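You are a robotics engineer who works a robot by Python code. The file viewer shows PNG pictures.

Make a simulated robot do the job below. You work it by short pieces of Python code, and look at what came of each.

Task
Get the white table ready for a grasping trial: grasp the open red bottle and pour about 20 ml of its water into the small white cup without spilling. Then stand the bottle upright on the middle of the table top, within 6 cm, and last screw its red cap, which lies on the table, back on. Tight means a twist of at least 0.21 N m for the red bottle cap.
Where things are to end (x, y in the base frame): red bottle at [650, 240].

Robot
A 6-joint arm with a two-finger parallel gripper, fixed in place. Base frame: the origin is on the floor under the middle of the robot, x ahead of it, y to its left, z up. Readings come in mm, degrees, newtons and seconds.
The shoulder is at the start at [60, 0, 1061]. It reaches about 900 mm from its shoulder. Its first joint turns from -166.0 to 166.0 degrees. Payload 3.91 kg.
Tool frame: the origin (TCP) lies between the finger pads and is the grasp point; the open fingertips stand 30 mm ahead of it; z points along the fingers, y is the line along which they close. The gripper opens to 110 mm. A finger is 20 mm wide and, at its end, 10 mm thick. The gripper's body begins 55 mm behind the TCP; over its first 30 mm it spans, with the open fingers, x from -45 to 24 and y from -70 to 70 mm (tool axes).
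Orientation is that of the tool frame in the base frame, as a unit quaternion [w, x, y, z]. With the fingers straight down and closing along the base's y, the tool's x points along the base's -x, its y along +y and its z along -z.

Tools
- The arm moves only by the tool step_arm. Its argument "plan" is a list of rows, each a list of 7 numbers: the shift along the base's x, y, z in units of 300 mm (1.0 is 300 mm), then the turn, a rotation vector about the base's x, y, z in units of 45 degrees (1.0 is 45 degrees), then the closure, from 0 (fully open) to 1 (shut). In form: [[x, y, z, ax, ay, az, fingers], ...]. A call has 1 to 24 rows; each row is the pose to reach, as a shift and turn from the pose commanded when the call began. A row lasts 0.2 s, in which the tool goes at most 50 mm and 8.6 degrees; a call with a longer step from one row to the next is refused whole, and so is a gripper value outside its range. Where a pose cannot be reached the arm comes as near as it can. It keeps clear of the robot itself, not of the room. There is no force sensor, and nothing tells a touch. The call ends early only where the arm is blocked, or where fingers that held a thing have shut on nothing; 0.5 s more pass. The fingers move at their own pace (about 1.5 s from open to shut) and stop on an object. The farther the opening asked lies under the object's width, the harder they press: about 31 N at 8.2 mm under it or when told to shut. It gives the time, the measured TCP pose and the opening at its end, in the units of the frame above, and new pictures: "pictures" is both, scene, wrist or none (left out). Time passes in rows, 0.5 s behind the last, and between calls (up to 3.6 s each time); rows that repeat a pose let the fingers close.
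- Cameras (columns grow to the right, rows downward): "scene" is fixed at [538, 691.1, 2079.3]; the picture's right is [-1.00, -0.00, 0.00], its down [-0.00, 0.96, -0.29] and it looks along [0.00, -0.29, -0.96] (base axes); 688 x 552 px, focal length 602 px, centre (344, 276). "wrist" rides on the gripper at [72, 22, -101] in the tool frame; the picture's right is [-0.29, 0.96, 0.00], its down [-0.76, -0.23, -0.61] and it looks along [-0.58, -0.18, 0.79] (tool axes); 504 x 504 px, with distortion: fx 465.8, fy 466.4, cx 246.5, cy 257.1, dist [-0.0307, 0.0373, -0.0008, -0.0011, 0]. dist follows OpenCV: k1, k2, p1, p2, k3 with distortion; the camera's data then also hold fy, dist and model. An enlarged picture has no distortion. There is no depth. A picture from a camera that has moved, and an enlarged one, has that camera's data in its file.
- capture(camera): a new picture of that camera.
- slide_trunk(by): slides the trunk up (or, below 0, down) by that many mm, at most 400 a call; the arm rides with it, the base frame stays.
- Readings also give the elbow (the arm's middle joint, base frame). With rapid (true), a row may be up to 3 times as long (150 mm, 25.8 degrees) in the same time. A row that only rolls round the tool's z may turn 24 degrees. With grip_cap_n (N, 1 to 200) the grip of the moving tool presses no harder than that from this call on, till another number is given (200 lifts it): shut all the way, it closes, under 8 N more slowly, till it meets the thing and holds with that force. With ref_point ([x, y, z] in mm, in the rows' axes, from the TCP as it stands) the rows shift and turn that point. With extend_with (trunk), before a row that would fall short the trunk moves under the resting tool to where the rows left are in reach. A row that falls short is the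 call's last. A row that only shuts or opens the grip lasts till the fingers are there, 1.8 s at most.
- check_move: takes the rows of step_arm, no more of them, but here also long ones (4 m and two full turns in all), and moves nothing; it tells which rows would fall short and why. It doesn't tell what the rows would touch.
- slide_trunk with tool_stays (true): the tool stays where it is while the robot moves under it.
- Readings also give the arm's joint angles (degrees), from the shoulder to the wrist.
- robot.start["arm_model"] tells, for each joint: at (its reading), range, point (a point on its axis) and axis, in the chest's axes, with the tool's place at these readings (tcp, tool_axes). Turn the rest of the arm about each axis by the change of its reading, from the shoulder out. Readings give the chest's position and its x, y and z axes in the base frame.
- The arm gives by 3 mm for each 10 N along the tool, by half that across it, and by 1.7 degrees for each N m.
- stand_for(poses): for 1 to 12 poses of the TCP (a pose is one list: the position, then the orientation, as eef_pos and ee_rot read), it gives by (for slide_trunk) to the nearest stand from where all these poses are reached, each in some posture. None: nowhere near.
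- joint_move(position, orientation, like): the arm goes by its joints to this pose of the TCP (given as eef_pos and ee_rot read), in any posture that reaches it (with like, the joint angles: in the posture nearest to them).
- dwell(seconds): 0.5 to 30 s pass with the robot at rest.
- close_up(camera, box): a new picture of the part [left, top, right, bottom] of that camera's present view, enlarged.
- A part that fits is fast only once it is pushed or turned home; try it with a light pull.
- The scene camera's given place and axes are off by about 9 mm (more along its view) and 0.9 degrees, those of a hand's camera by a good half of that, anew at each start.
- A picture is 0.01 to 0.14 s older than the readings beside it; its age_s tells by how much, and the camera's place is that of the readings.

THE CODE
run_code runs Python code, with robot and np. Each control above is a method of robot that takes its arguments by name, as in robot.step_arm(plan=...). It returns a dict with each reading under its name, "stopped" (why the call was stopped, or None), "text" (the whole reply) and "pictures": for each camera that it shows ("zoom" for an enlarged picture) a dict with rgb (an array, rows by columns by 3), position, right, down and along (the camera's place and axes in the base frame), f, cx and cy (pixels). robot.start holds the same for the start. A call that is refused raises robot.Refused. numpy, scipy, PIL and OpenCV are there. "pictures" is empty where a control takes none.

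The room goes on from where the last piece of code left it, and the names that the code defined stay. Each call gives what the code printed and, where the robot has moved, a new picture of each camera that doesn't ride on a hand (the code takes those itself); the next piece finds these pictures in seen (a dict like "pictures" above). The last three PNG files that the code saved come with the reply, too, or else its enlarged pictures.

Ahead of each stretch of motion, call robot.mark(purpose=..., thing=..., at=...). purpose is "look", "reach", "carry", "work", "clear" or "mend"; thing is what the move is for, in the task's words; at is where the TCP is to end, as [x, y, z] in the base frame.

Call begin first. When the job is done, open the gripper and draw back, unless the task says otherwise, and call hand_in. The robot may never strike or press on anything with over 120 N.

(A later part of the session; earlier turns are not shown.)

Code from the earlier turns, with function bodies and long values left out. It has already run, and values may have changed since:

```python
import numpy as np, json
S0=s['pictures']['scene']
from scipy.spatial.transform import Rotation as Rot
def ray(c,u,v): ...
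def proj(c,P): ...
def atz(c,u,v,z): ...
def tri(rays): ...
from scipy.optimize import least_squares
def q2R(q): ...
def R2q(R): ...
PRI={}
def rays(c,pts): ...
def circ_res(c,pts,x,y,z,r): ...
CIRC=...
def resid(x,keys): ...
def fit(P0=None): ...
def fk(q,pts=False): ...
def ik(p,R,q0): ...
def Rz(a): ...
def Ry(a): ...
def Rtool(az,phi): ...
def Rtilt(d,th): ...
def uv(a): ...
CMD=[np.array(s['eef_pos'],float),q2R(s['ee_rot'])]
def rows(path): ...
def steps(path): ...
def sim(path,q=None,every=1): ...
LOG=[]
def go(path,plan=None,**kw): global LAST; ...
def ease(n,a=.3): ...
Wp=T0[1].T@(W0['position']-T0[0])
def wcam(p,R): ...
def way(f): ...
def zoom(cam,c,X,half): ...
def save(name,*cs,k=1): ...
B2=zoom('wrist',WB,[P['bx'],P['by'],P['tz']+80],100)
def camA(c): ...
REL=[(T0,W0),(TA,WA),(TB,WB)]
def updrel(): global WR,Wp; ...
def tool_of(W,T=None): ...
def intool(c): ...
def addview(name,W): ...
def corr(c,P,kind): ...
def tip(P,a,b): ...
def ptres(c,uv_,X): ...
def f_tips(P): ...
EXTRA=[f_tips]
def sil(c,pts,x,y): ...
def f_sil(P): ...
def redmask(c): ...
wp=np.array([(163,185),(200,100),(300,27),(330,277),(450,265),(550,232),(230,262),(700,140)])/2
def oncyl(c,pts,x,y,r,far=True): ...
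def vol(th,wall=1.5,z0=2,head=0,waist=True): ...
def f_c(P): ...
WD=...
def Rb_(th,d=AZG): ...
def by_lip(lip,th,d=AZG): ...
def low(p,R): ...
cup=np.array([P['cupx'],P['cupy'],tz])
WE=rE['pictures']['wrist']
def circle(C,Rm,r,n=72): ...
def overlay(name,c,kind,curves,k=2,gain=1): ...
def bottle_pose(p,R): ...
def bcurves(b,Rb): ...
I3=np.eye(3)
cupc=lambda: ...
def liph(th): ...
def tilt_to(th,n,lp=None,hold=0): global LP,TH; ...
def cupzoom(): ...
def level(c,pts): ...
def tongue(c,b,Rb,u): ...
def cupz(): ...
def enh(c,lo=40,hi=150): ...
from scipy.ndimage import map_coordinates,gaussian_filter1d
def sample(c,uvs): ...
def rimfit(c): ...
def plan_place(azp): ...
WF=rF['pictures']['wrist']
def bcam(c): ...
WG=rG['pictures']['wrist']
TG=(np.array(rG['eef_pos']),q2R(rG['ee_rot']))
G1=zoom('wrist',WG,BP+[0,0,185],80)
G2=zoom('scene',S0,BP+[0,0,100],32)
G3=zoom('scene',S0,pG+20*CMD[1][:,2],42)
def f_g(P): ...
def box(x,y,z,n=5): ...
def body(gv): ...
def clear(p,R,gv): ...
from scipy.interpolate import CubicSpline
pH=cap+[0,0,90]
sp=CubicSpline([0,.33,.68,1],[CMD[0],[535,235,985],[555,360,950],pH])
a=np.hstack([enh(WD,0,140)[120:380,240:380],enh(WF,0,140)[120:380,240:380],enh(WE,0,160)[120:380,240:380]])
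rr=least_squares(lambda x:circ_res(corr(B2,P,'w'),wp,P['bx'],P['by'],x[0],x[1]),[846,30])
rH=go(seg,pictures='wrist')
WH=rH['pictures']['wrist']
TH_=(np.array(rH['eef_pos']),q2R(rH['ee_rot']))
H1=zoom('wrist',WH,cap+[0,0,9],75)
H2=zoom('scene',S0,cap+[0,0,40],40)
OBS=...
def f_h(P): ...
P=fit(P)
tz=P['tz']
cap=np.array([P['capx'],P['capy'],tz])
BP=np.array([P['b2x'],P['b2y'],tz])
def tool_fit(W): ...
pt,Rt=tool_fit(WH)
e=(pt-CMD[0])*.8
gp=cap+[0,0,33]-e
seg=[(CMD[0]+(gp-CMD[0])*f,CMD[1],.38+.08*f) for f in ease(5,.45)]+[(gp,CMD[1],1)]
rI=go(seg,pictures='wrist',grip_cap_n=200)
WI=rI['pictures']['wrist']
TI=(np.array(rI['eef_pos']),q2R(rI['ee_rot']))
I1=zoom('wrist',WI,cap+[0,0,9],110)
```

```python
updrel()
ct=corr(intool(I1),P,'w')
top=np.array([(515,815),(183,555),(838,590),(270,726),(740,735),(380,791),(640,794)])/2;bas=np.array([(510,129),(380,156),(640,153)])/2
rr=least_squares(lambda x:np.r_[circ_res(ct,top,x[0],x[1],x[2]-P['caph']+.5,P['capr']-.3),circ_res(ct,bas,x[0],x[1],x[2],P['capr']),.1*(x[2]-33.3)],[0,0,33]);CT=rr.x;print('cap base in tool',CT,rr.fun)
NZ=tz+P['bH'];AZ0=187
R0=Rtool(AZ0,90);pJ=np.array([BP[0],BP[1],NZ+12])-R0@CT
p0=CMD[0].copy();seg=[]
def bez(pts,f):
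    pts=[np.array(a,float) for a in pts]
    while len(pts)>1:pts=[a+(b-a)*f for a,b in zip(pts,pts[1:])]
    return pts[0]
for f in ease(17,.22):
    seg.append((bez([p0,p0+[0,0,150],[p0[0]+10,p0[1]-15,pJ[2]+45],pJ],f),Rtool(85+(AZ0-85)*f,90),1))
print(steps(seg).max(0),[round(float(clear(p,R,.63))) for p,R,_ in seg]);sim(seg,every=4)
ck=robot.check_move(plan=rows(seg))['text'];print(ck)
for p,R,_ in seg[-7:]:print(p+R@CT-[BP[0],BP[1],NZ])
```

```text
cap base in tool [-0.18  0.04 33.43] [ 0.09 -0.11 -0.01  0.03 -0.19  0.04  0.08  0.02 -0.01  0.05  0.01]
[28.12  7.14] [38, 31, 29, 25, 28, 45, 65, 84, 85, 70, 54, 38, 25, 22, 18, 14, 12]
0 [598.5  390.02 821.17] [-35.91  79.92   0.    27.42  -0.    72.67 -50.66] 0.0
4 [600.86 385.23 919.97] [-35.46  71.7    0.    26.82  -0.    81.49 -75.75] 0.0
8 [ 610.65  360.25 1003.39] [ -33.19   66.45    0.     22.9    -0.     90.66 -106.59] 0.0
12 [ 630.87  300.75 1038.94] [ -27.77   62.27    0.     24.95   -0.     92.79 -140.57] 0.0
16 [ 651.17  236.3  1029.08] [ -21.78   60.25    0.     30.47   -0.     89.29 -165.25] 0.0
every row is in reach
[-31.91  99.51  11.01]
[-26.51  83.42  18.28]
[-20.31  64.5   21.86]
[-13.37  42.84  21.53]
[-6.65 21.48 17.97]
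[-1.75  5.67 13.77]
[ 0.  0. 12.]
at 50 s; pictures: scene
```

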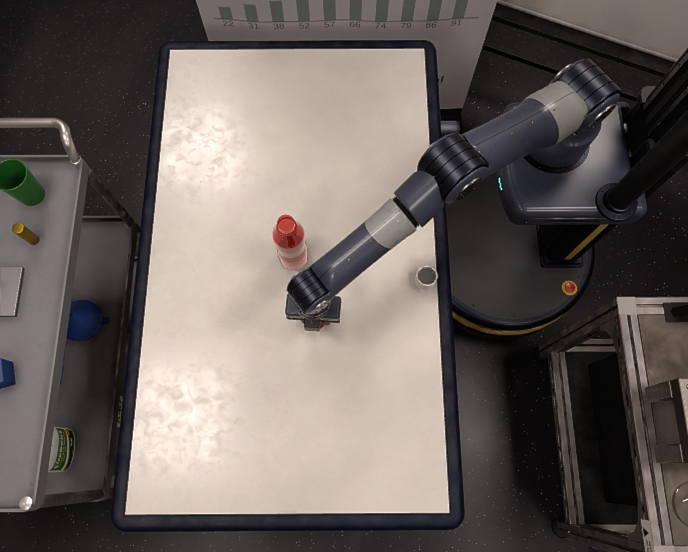

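```python
robot.mark(purpose='carry',thing='red bottle cap',at=[float(v) for v in pJ])
rJ=go(seg,pictures='wrist');WJ=rJ['pictures']['wrist'];TJ=(np.array(rJ['eef_pos']),q2R(rJ['ee_rot']));REL.append((TJ,WJ))
J1=zoom('wrist',WJ,[BP[0],BP[1],NZ-8],105);J2=zoom('scene',S0,[BP[0],BP[1],NZ-20],35)
neckc=lambda:[circle(BP+[0,0,P['bH']],I3,P['nr']),circle(BP+[0,0,P['fH']],I3,P['fr'])]
overlay('h1.png',J1,'w',neckc());save('wh.png',WJ,k=2);overlay('h2.png',J2,'s',neckc()+[circle(CMD[0]+CMD[1]@CT,I3,P['capr'])]);print(tool_of(WJ,TJ)[0]-CMD[0],rJ['chest position'])
```

```text
t 54.2 stopped None pos [652.3, 234.3, 1030.0] err [ 1.13 -2.    0.92] rot err [-0.44 -0.26 -0.12] open 40.4 q [-21.8, 59.9, 0.0, 30.7, -0.3, 89.4, -165.2]
[ 1.17 -0.92  1.35] [1.3, -0.0, 1061.7]
at 54 s; pictures: scene, h1.png, wh.png, h2.png
```

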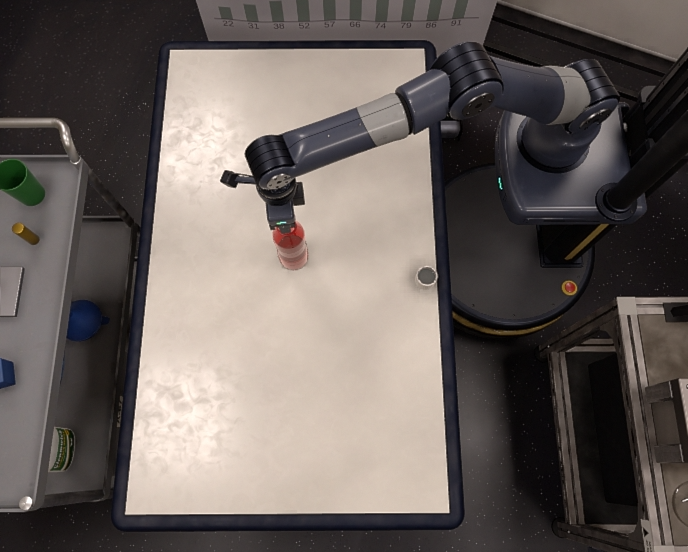

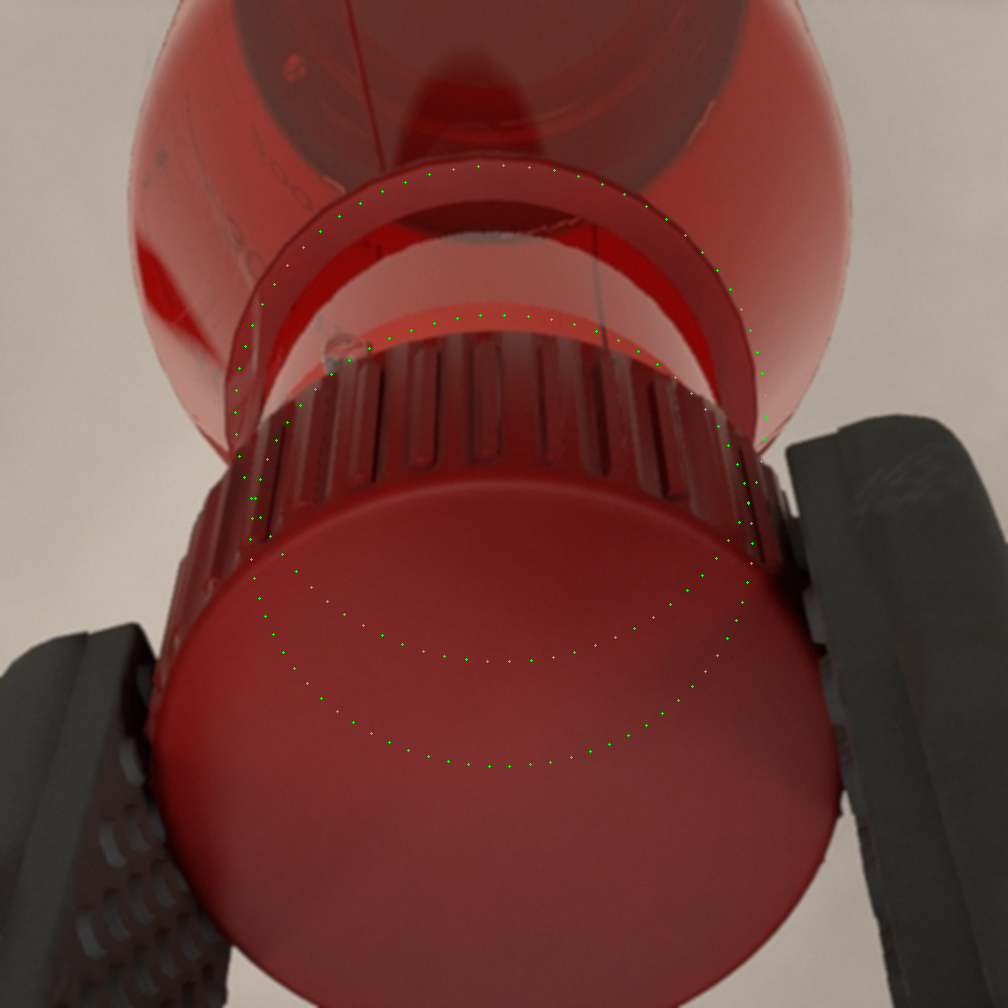

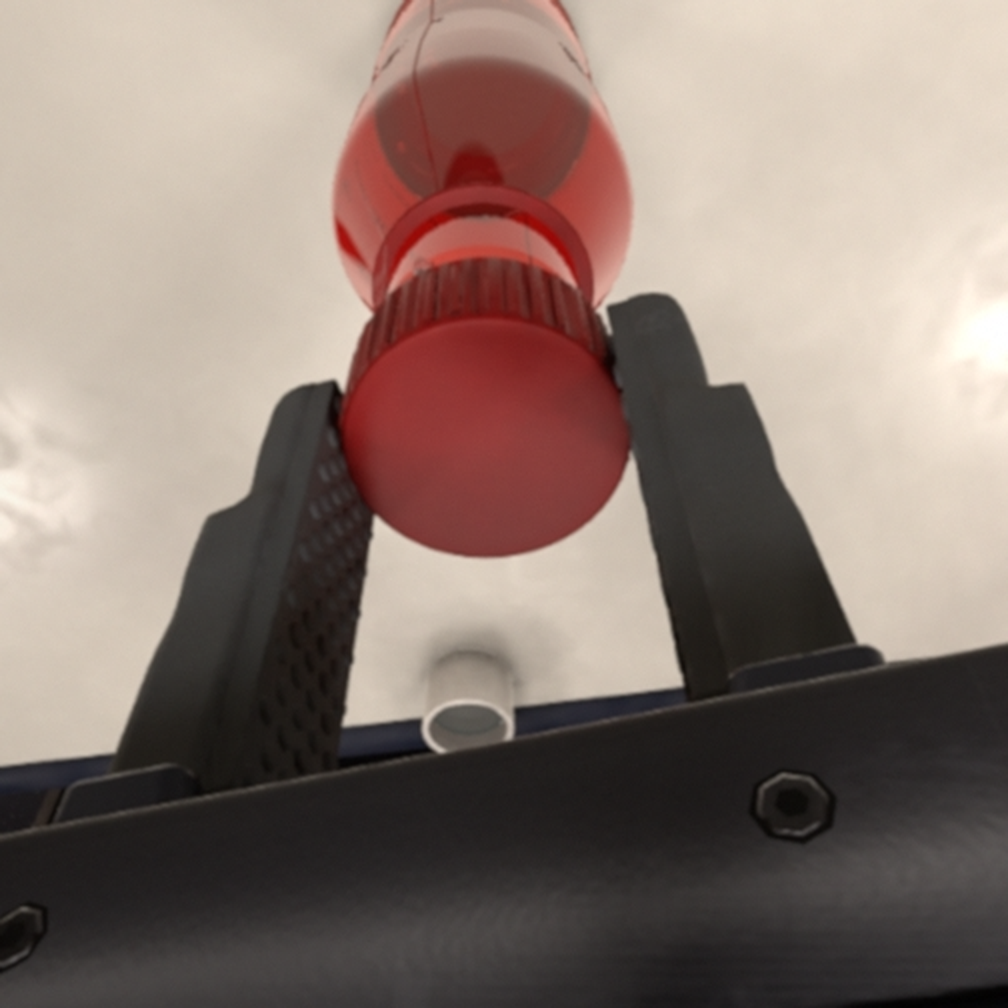

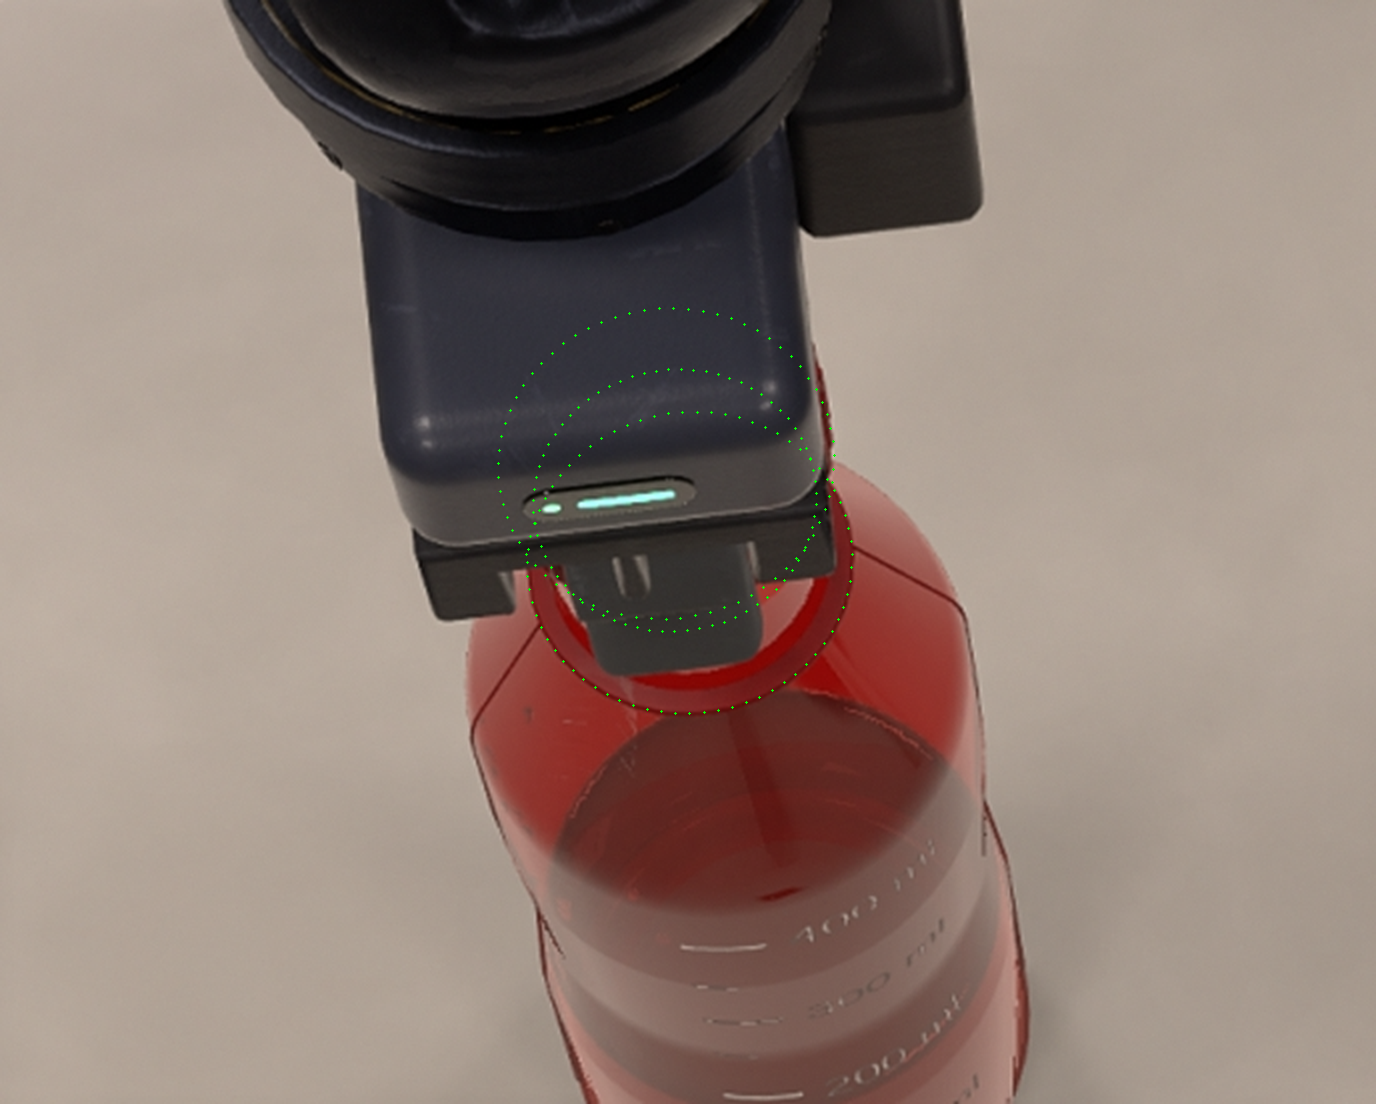

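```python
updrel()
WJ2=robot.capture(camera='wrist')['pictures']['wrist'];print(WJ['position'],WJ2['position'])
J3=robot.close_up(camera='wrist',box=[200,320,270,390])['pictures']['zoom'];save('j3.png',J3,k=2)
J4=robot.close_up(camera='wrist',box=[170,70,310,210])['pictures']['zoom'];save('j4.png',J4,k=2)
ct=corr(intool(J1),P,'w')
flp=np.array([(490,153),(225,410),(756,405),(300,232),(680,228)])/2;ntp=np.array([(490,302),(400,318),(580,319)])/2
zf=CT[2]+13.2+P['bH']-P['fH']
rr=least_squares(lambda x:np.r_[circ_res(ct,flp,x[0],x[1],x[2],P['fr'])/.1,circ_res(ct,ntp,x[0],x[1],x[2]-P['bH']+P['fH'],P['nr'])/.15,(x[2]-zf)/.8],[0,0,zf]);print(rr.x,zf,rr.fun)
print('neck rel. to cap, base axes',CMD[1]@(rr.x-CT))
print(np.mean([np.degrees(Rot.from_matrix(q2R(r['ee_rot'])@R.T).as_rotvec()) for p,R,r in LOG],0),np.std([np.degrees(Rot.from_matrix(q2R(r['ee_rot'])@R.T).as_rotvec()) for p,R,r in LOG],0))
print([np.degrees(Rot.from_matrix(tool_of(r['pictures']['wrist'])[1]@R.T).as_rotvec()).round(2).tolist() for p,R,r in LOG])
```

```text
[ 726.2  223.7 1132.5] [ 726.2  223.7 1132.5]
[-0.65 -0.98 68.21] 67.3681455379421 [ 0.54  0.44 -0.84 -1.66  0.19  0.73  0.04  0.17  1.06]
neck rel. to cap, base axes [ -0.59   0.95 -34.79]
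[-0.05  0.14 -0.05] [0.17 0.19 0.21]
[[0.23, -0.05, 0.05], [-0.2, 0.15, -0.06], [0.07, 0.25, 0.41], [-0.11, -0.07, 0.4], [0.05, 0.22, -0.19], [0.19, 0.3, -0.3], [-0.1, 0.3, -0.2], [-0.19, 0.27, -0.11], [0.15, 0.2, -0.26], [-0.09, -0.03, -0.25], [-0.06, 0.41, -0.13], [-0.14, 0.06, 0.01], [-0.02, 0.16, -0.12], [-0.16, 0.1, -0.28], [-0.08, 0.24, 0.22], [-0.32, -0.23, 0.01]]
at 54 s; pictures: j3.png, j4.png
```

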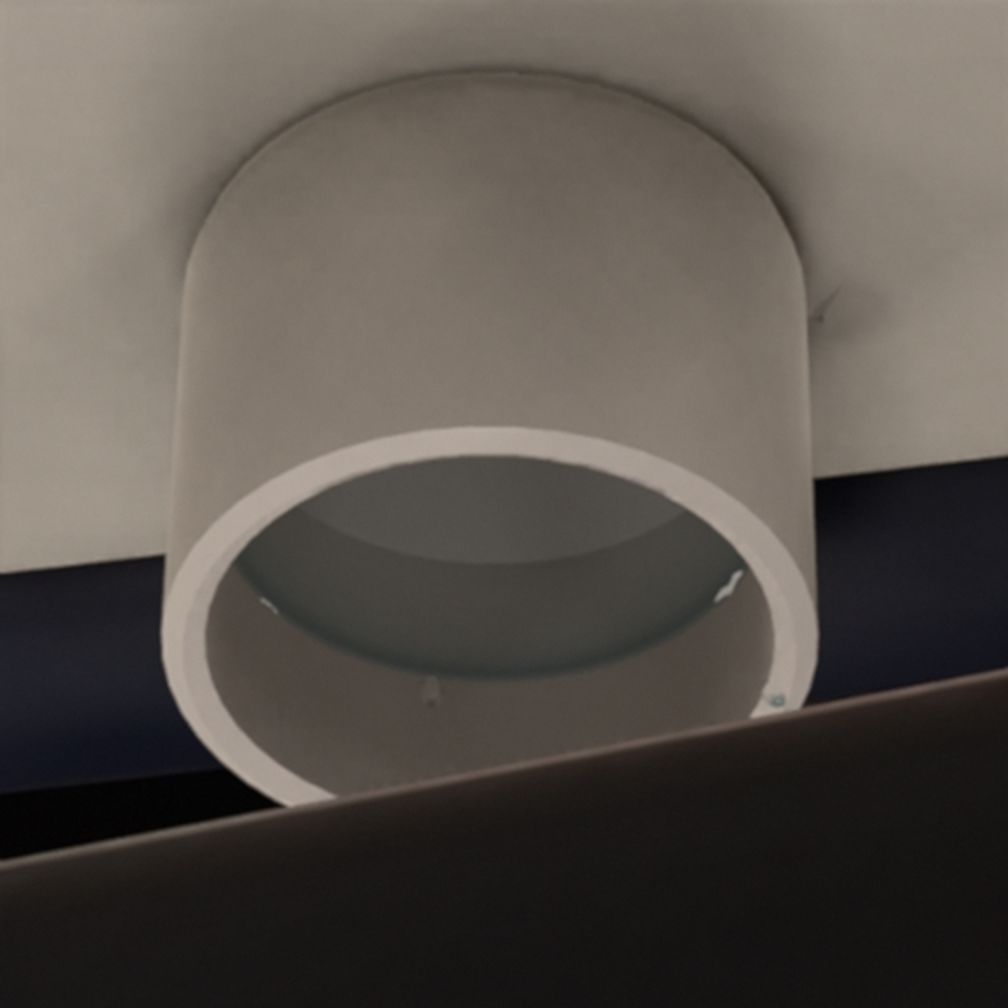

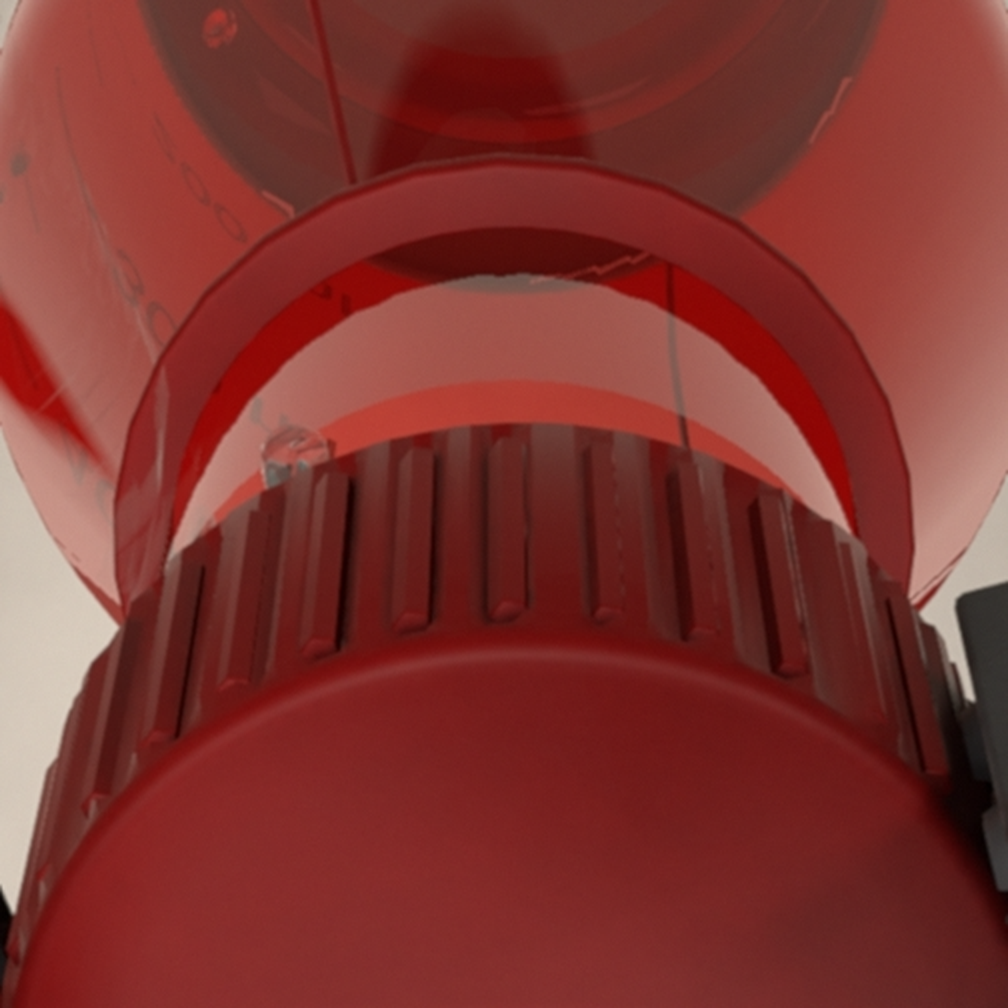

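```python
cj=corr(J3,P,'w')
def fcup(x):
    return np.r_[circ_res(cj,np.array([(490,426),(161,640),(819,640),(285,803)])/2,x[0],x[1],tz+x[2],x[3]),circ_res(cj,np.array([(490,455),(206,640),(775,640),(335,794)])/2,x[0],x[1],tz+x[2],x[4]),circ_res(cj,np.array([(495,70),(300,120),(700,125)])/2,x[0],x[1],tz,x[3]),circ_res(cj,np.array([(495,682),(350,657),(640,655)])/2,x[0],x[1],tz+x[5],x[4])]
x=least_squares(fcup,[*cup[:2],34,23,20,17]).x;print('cup',x,'ml',np.pi*x[4]**2*(x[5]-2)/1000)
AX=np.array([BP[0]-.6,BP[1]+.95,0])
def capat(az,z,g=1):
    R=Rtool(az,90);return (AX+[0,0,z]-R@[CT[0],CT[1],0],R,g)
ZJ=CMD[0][2]
seg=[capat(AZ0,ZJ-d) for d in (3,8,13,17.5,21.5,24,25)]
robot.mark(purpose='carry',thing='red bottle cap',at=[float(v) for v in seg[-1][0]])
rK=go(seg,pictures='wrist');WK=rK['pictures']['wrist']
BOX=[130,20,350,240]
def wz():return robot.close_up(camera='wrist',box=BOX)['pictures']['zoom']
K1=wz();save('k1.png',K1,k=2);print(tool_of(WK)[0]-CMD[0])
SB=[255,200,335,275]
def sz():return robot.close_up(camera='scene',box=SB)['pictures']['zoom']
K2=sz();save('k2.png',K2,k=2)
```

```text
cup [352.   296.36  33.75  23.47  20.34  20.68] ml 24.288759222222186
t 55.7 stopped None pos [651.5, 237.0, 1005.1] err [ 0.93 -0.25  1.02] rot err [-0.45 -0.14 -0.12] open 40.4 q [-21.9, 60.4, 0.0, 34.0, -0.4, 85.6, -165.0]
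[-1.23  0.88  1.26]
at 56 s; pictures: scene, k1.png, k2.png
```

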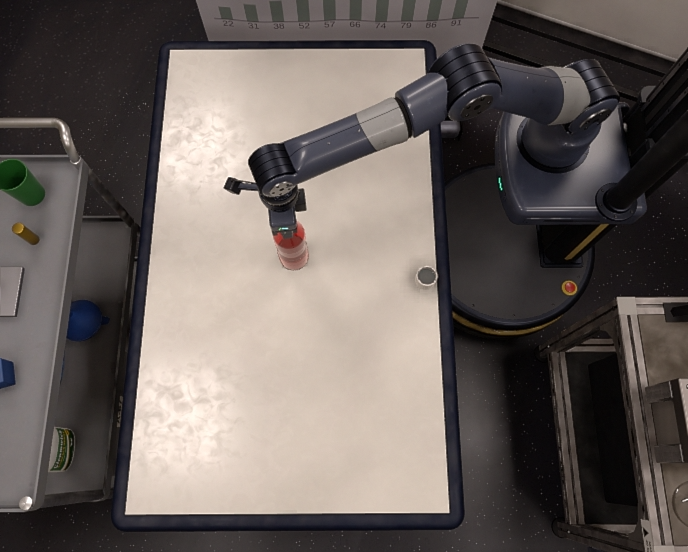

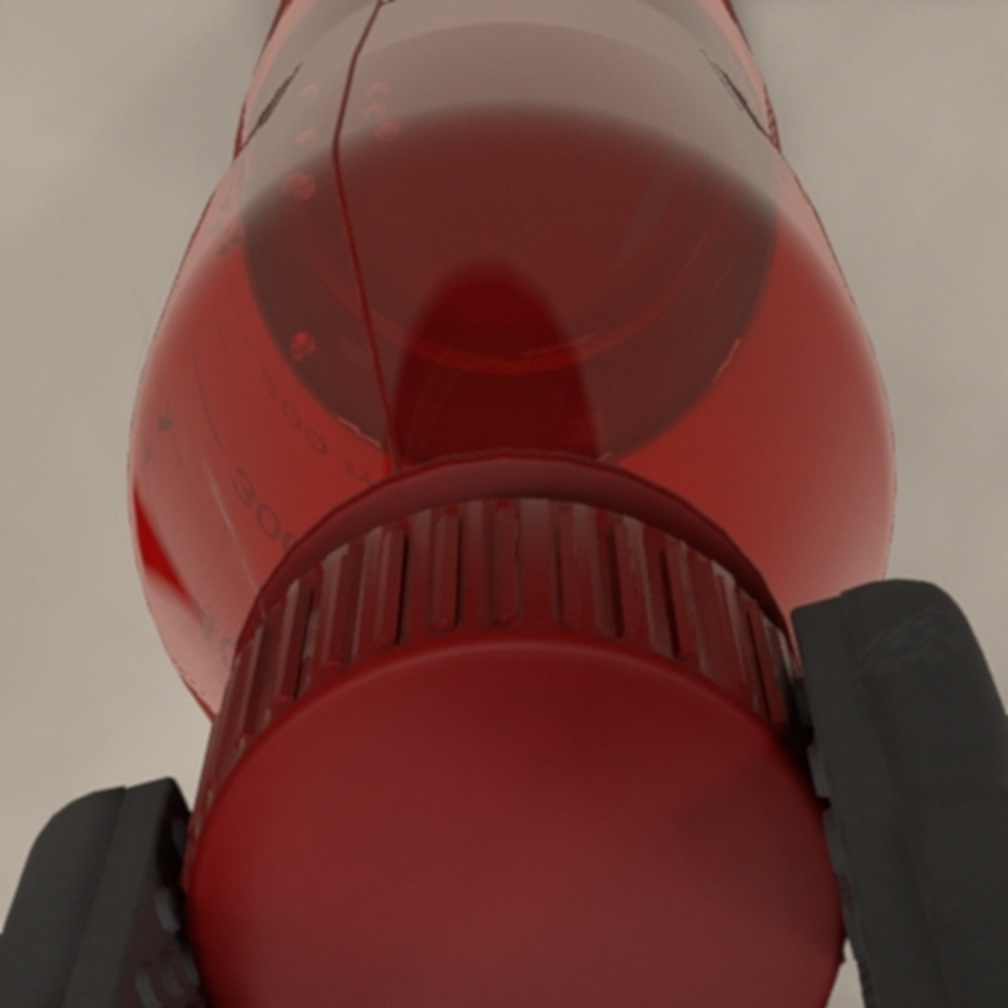

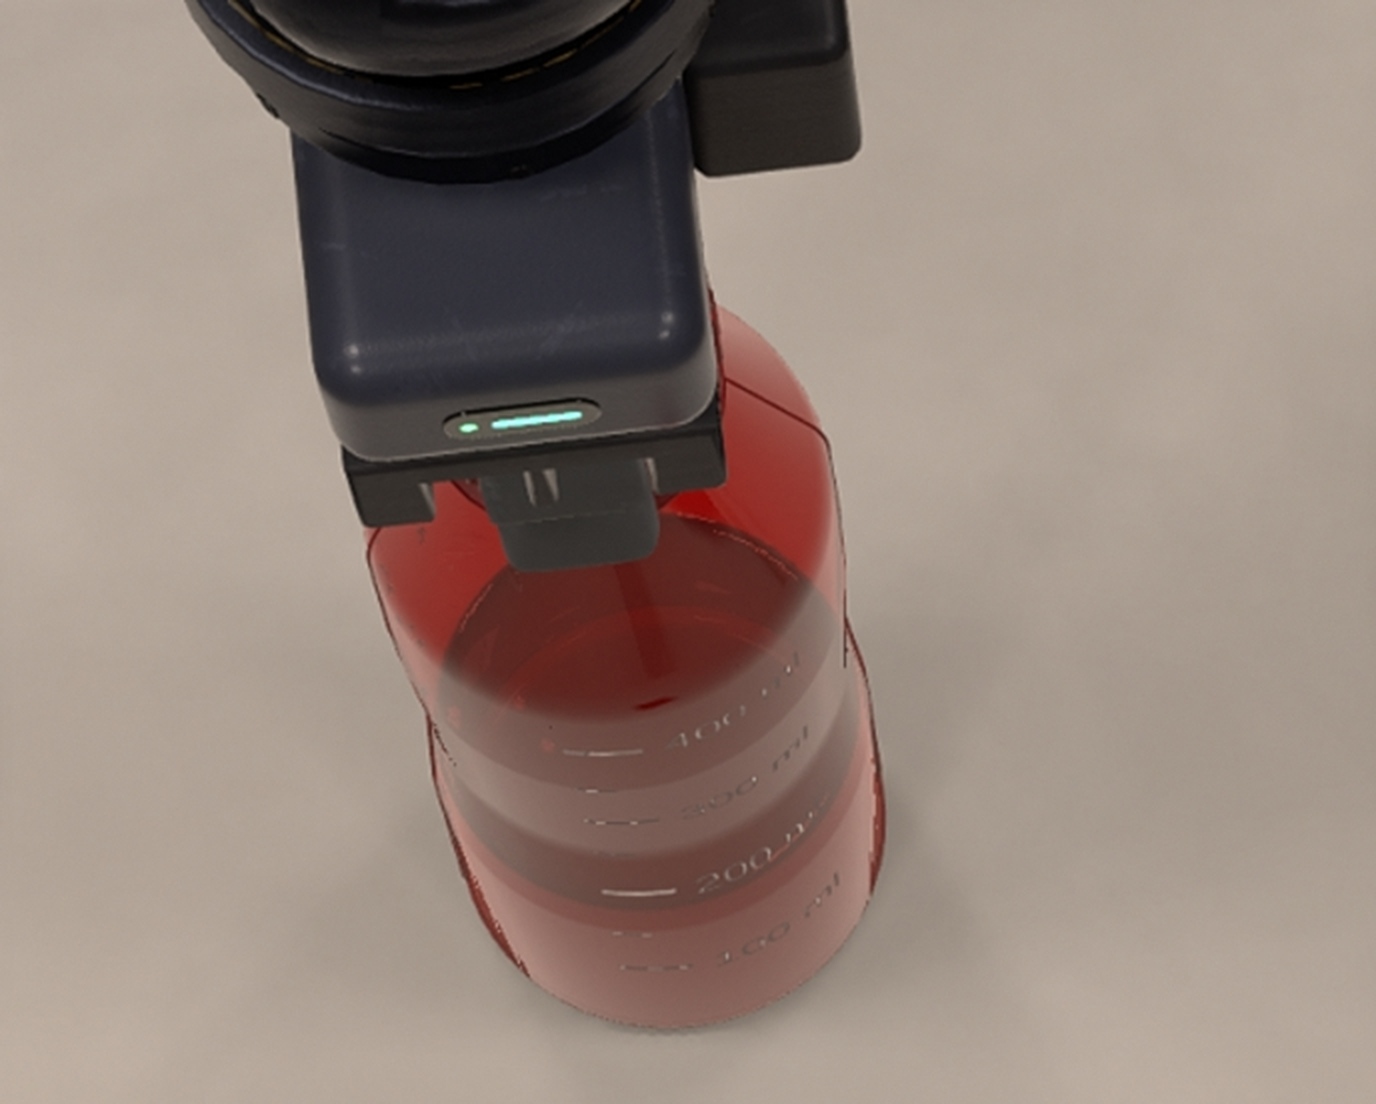

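```python
def unwrap(c,r=31.4,far=False):
    cc=bcam(c);zs=np.arange(50,72,.05);an=np.arange(95,245,.25) if not far else np.arange(85,-95,-.3)
    X=np.array([[r*np.cos(np.radians(a)),r*np.sin(np.radians(a)),z] for z in zs[::-1] for a in an])
    return sample(c,proj(cc,X)+.5).reshape(len(zs),len(an),3),zs[::-1],an
ims=[]
for c in (WD,WF):
    u,zs,an=unwrap(c);ims.append(np.clip((u-[40,0,0])*3,0,255).astype('uint8'))
    o=[]
    for a in range(110,235,10):
        v=u[:,abs(an-a)<4,0].mean(1);d=-gaussian_filter1d(v,8,order=2);o.append(round(float(zs[np.argmax(d[20:-20])+20]),2))
    print(o)
save('un.png',np.vstack(ims),k=1.3)
K3=robot.close_up(camera='wrist',box=[170,15,315,160])['pictures']['zoom'];save('k3.png',enh(K3,20,150),k=2)
K4=robot.close_up(camera='scene',box=[412,264,441,290])['pictures']['zoom'];save('k4.png',enh(K4,40,170),k=2)
```

```text
[63.05, 63.25, 63.3, 63.35, 63.4, 63.35, 63.3, 63.4, 63.5, 63.5, 63.6, 63.95, 64.15]
[55.55, 55.65, 55.6, 55.7, 55.75, 55.8, 55.9, 55.95, 56.05, 56.2, 56.3, 56.35, 56.45]
at 59 s; pictures: un.png, k3.png, k4.png
```

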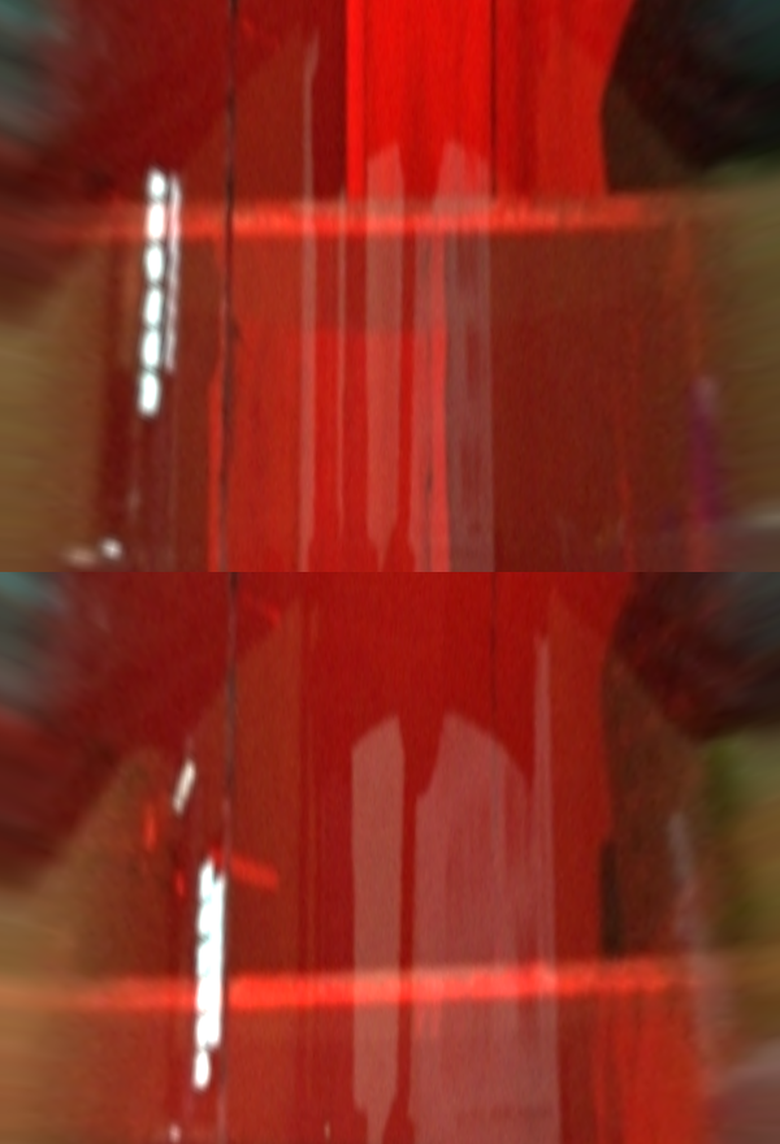

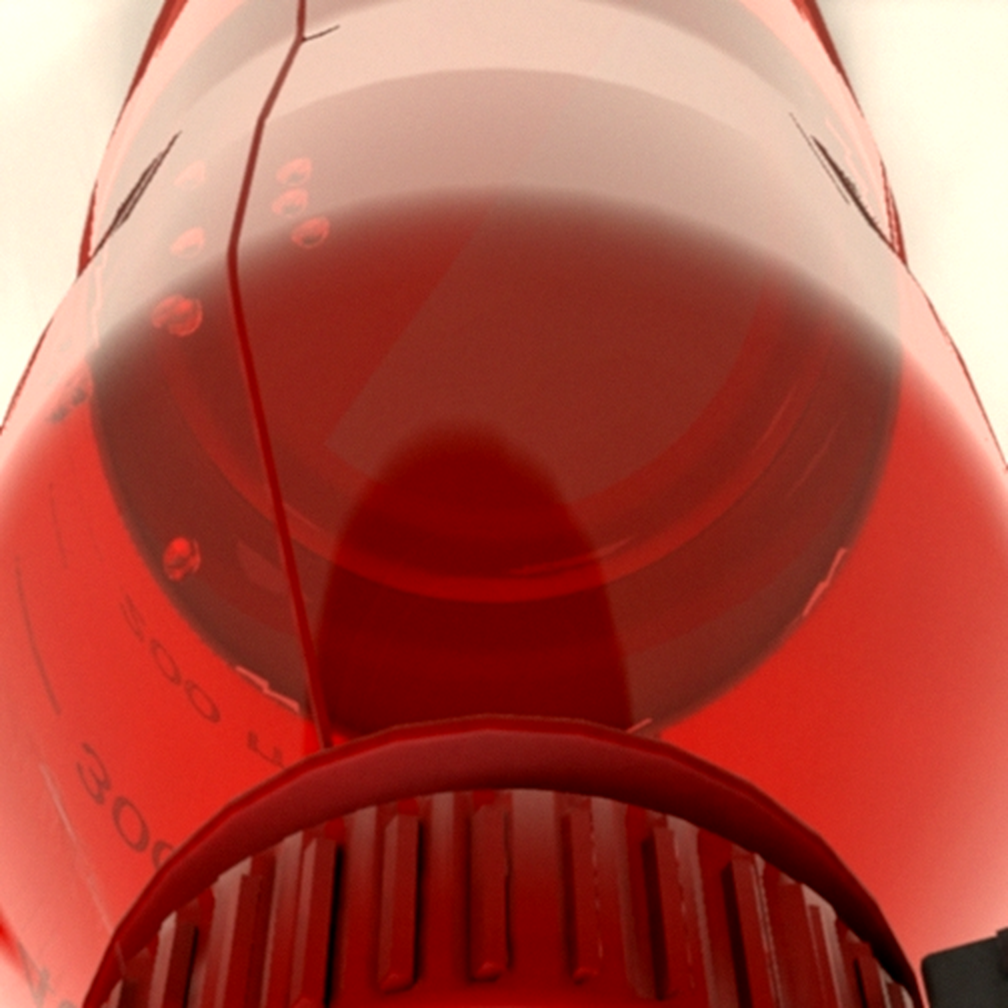

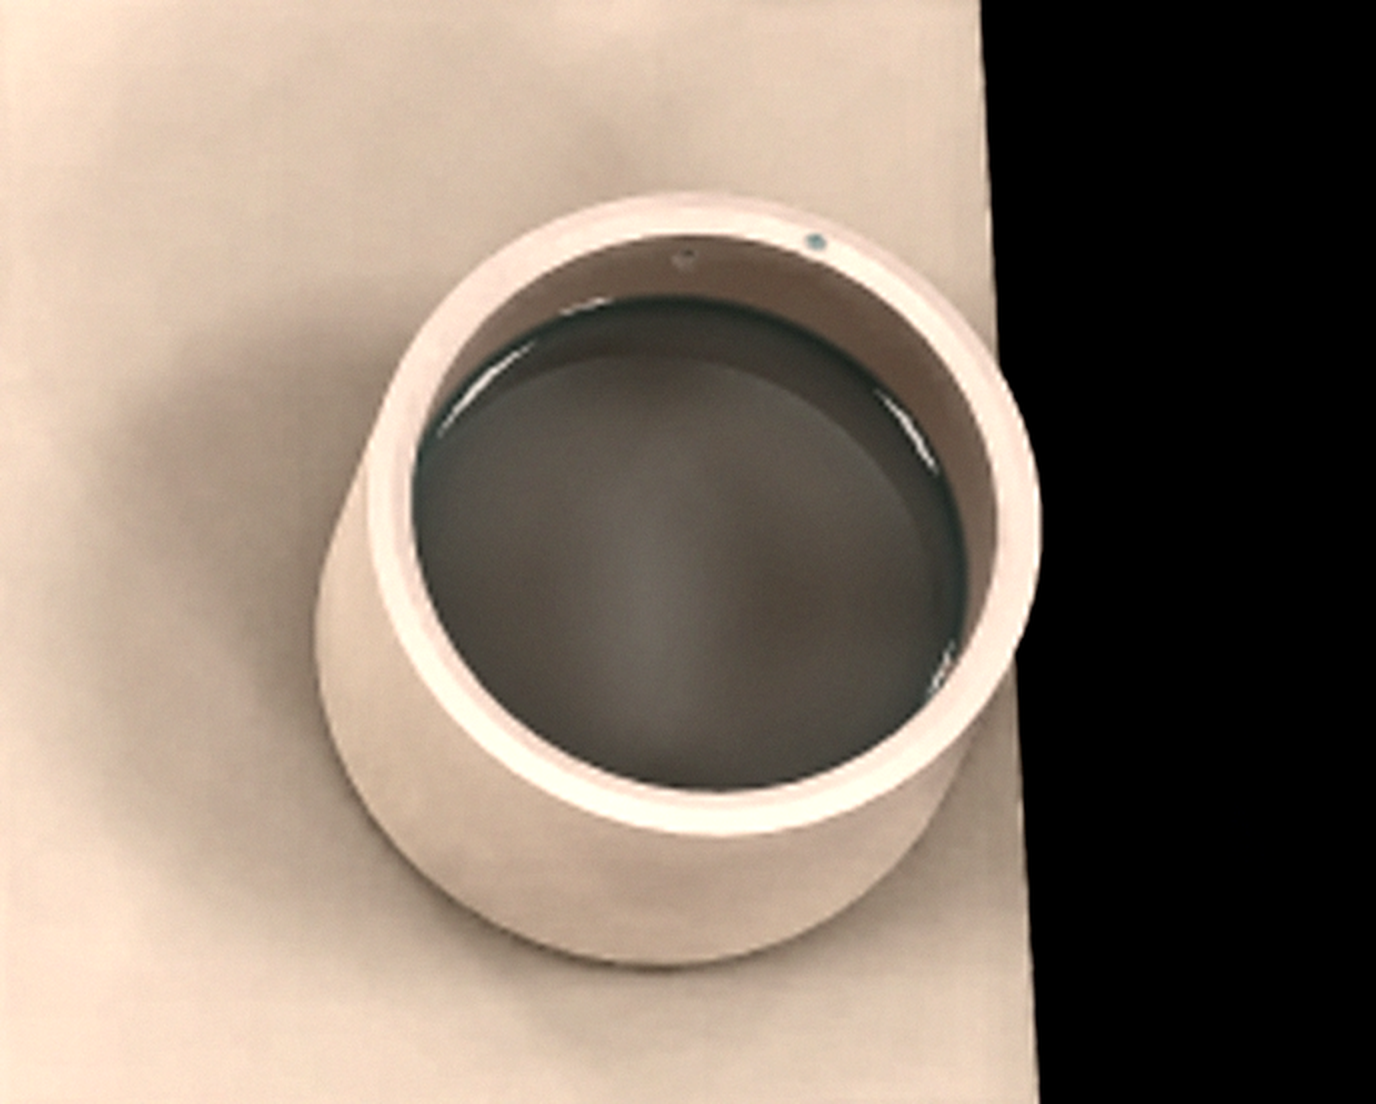

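```python
def rel(c,flp,shp,z0):
    ct=corr(intool(c),P,'w')
    rr=least_squares(lambda x:np.r_[circ_res(ct,np.array(flp)/2,x[0],x[1],x[2],P['fr'])/.1,(x[2]-z0)/1.0],[0,0,z0]);return rr.x,rr.fun
print(rel(K1,[(510,448),(380,483),(290,552),(650,483),(765,585)],None,43.2))
K5=wz();K6=sz()
overlay('k2.png',K6,'s',bcurves(BP,I3));save('k1.png',K5,k=2)
```

```text
(array([-0.91, -0.44, 44.09]), array([ 2.14, -0.72, -0.69, -0.76, -0.55,  0.89]))
at 59 s; pictures: k2.png, k1.png
```

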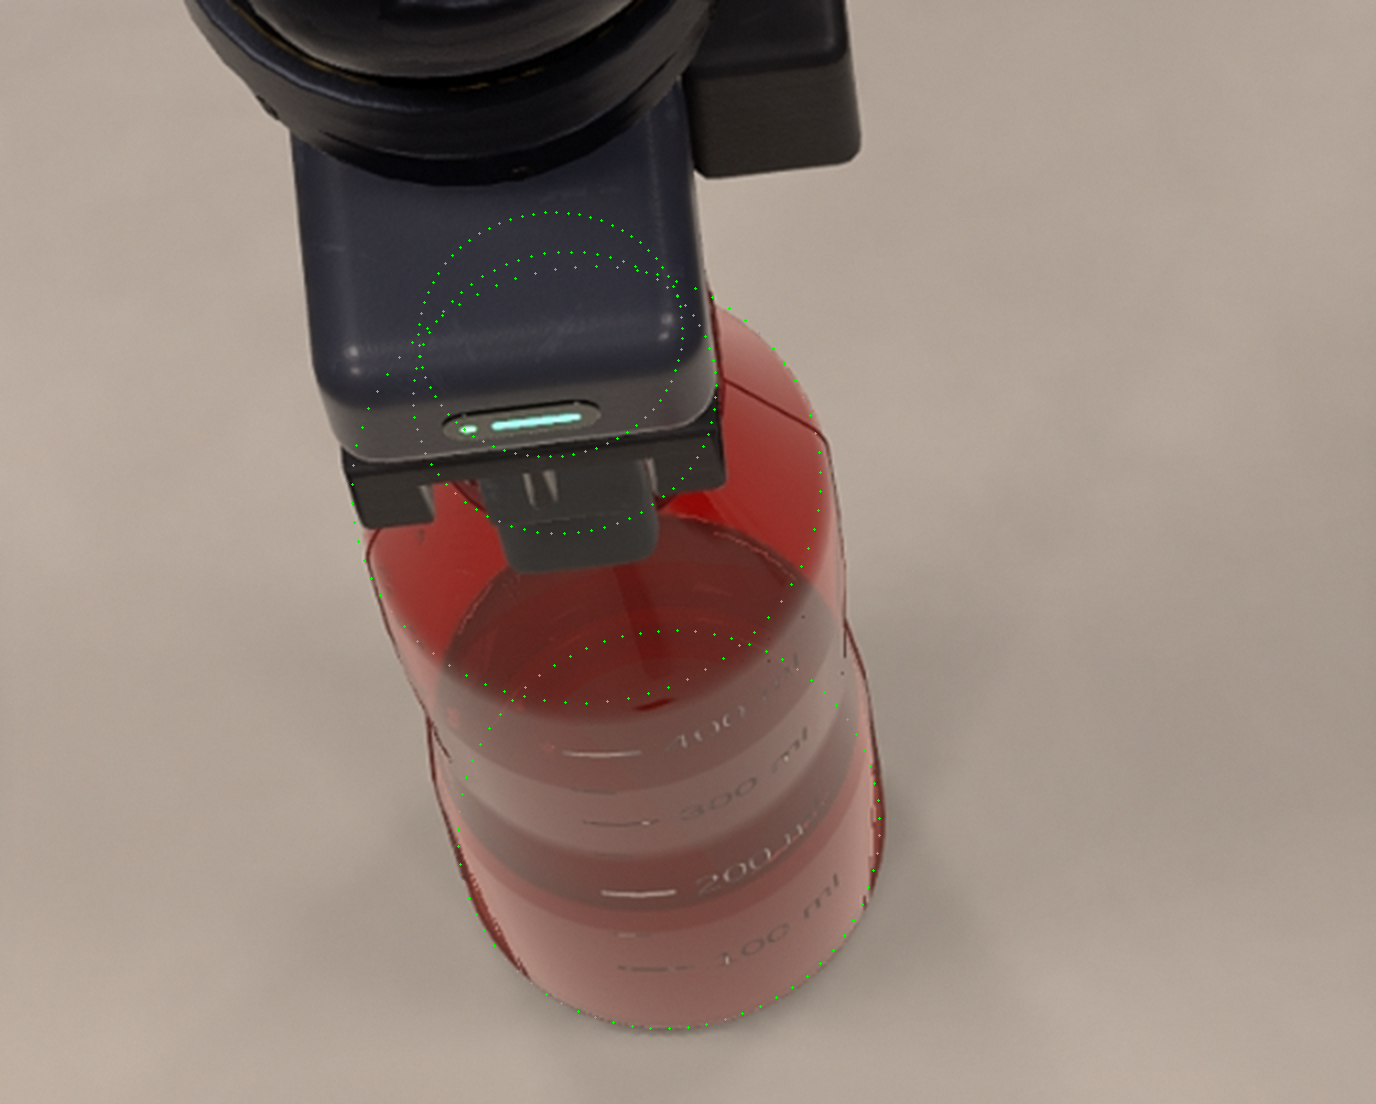

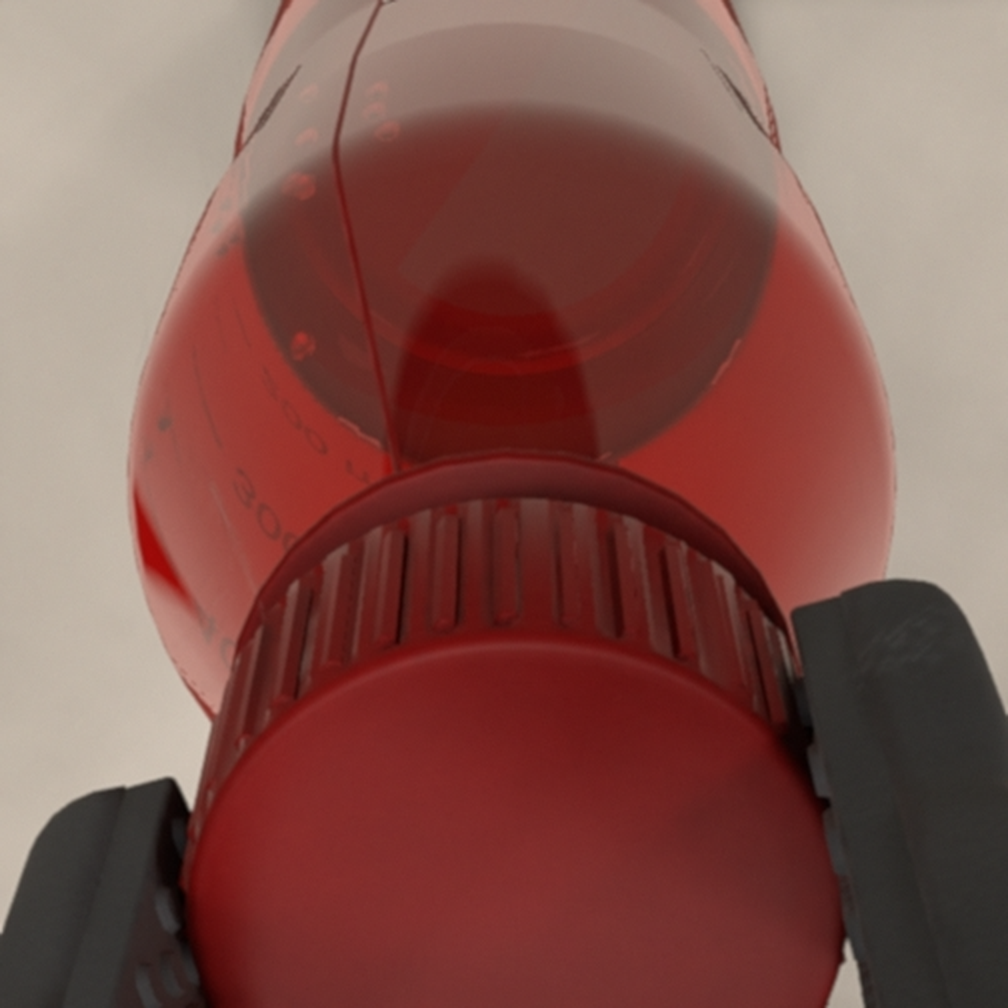

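```python
ZK=CMD[0][2]
seg=[capat(AZ0,ZK-2),capat(AZ0-3,ZK-3.5)]+[capat(AZ0-3-177*f,ZK-3.5-1.5*f) for f in np.linspace(0,1,23)[1:]]
print(steps(seg).max(0))
robot.mark(purpose='work',thing='red bottle cap',at=[float(v) for v in seg[-1][0]])
rL=go(seg,pictures='wrist');WL=rL['pictures']['wrist']
L1=wz();L2=sz();save('k1.png',L1,k=2);overlay('k2.png',L2,'s',bcurves(BP,I3));print(tool_of(WL)[0]-CMD[0],np.degrees(Rot.from_matrix(tool_of(WL)[1]@CMD[1].T).as_rotvec()))
```

```text
[2.   8.05]
t 64.0 stopped None pos [651.3, 236.9, 1002.7] err [ 1.08 -0.23  3.62] rot err [0.46 0.03 0.22] open 40.4 q [-21.7, 60.6, 0.0, 34.0, 0.5, 85.2, 14.4]
[ 1.9  -0.45  3.4 ] [0.43 0.08 0.19]
at 64 s; pictures: scene, k1.png, k2.png
```

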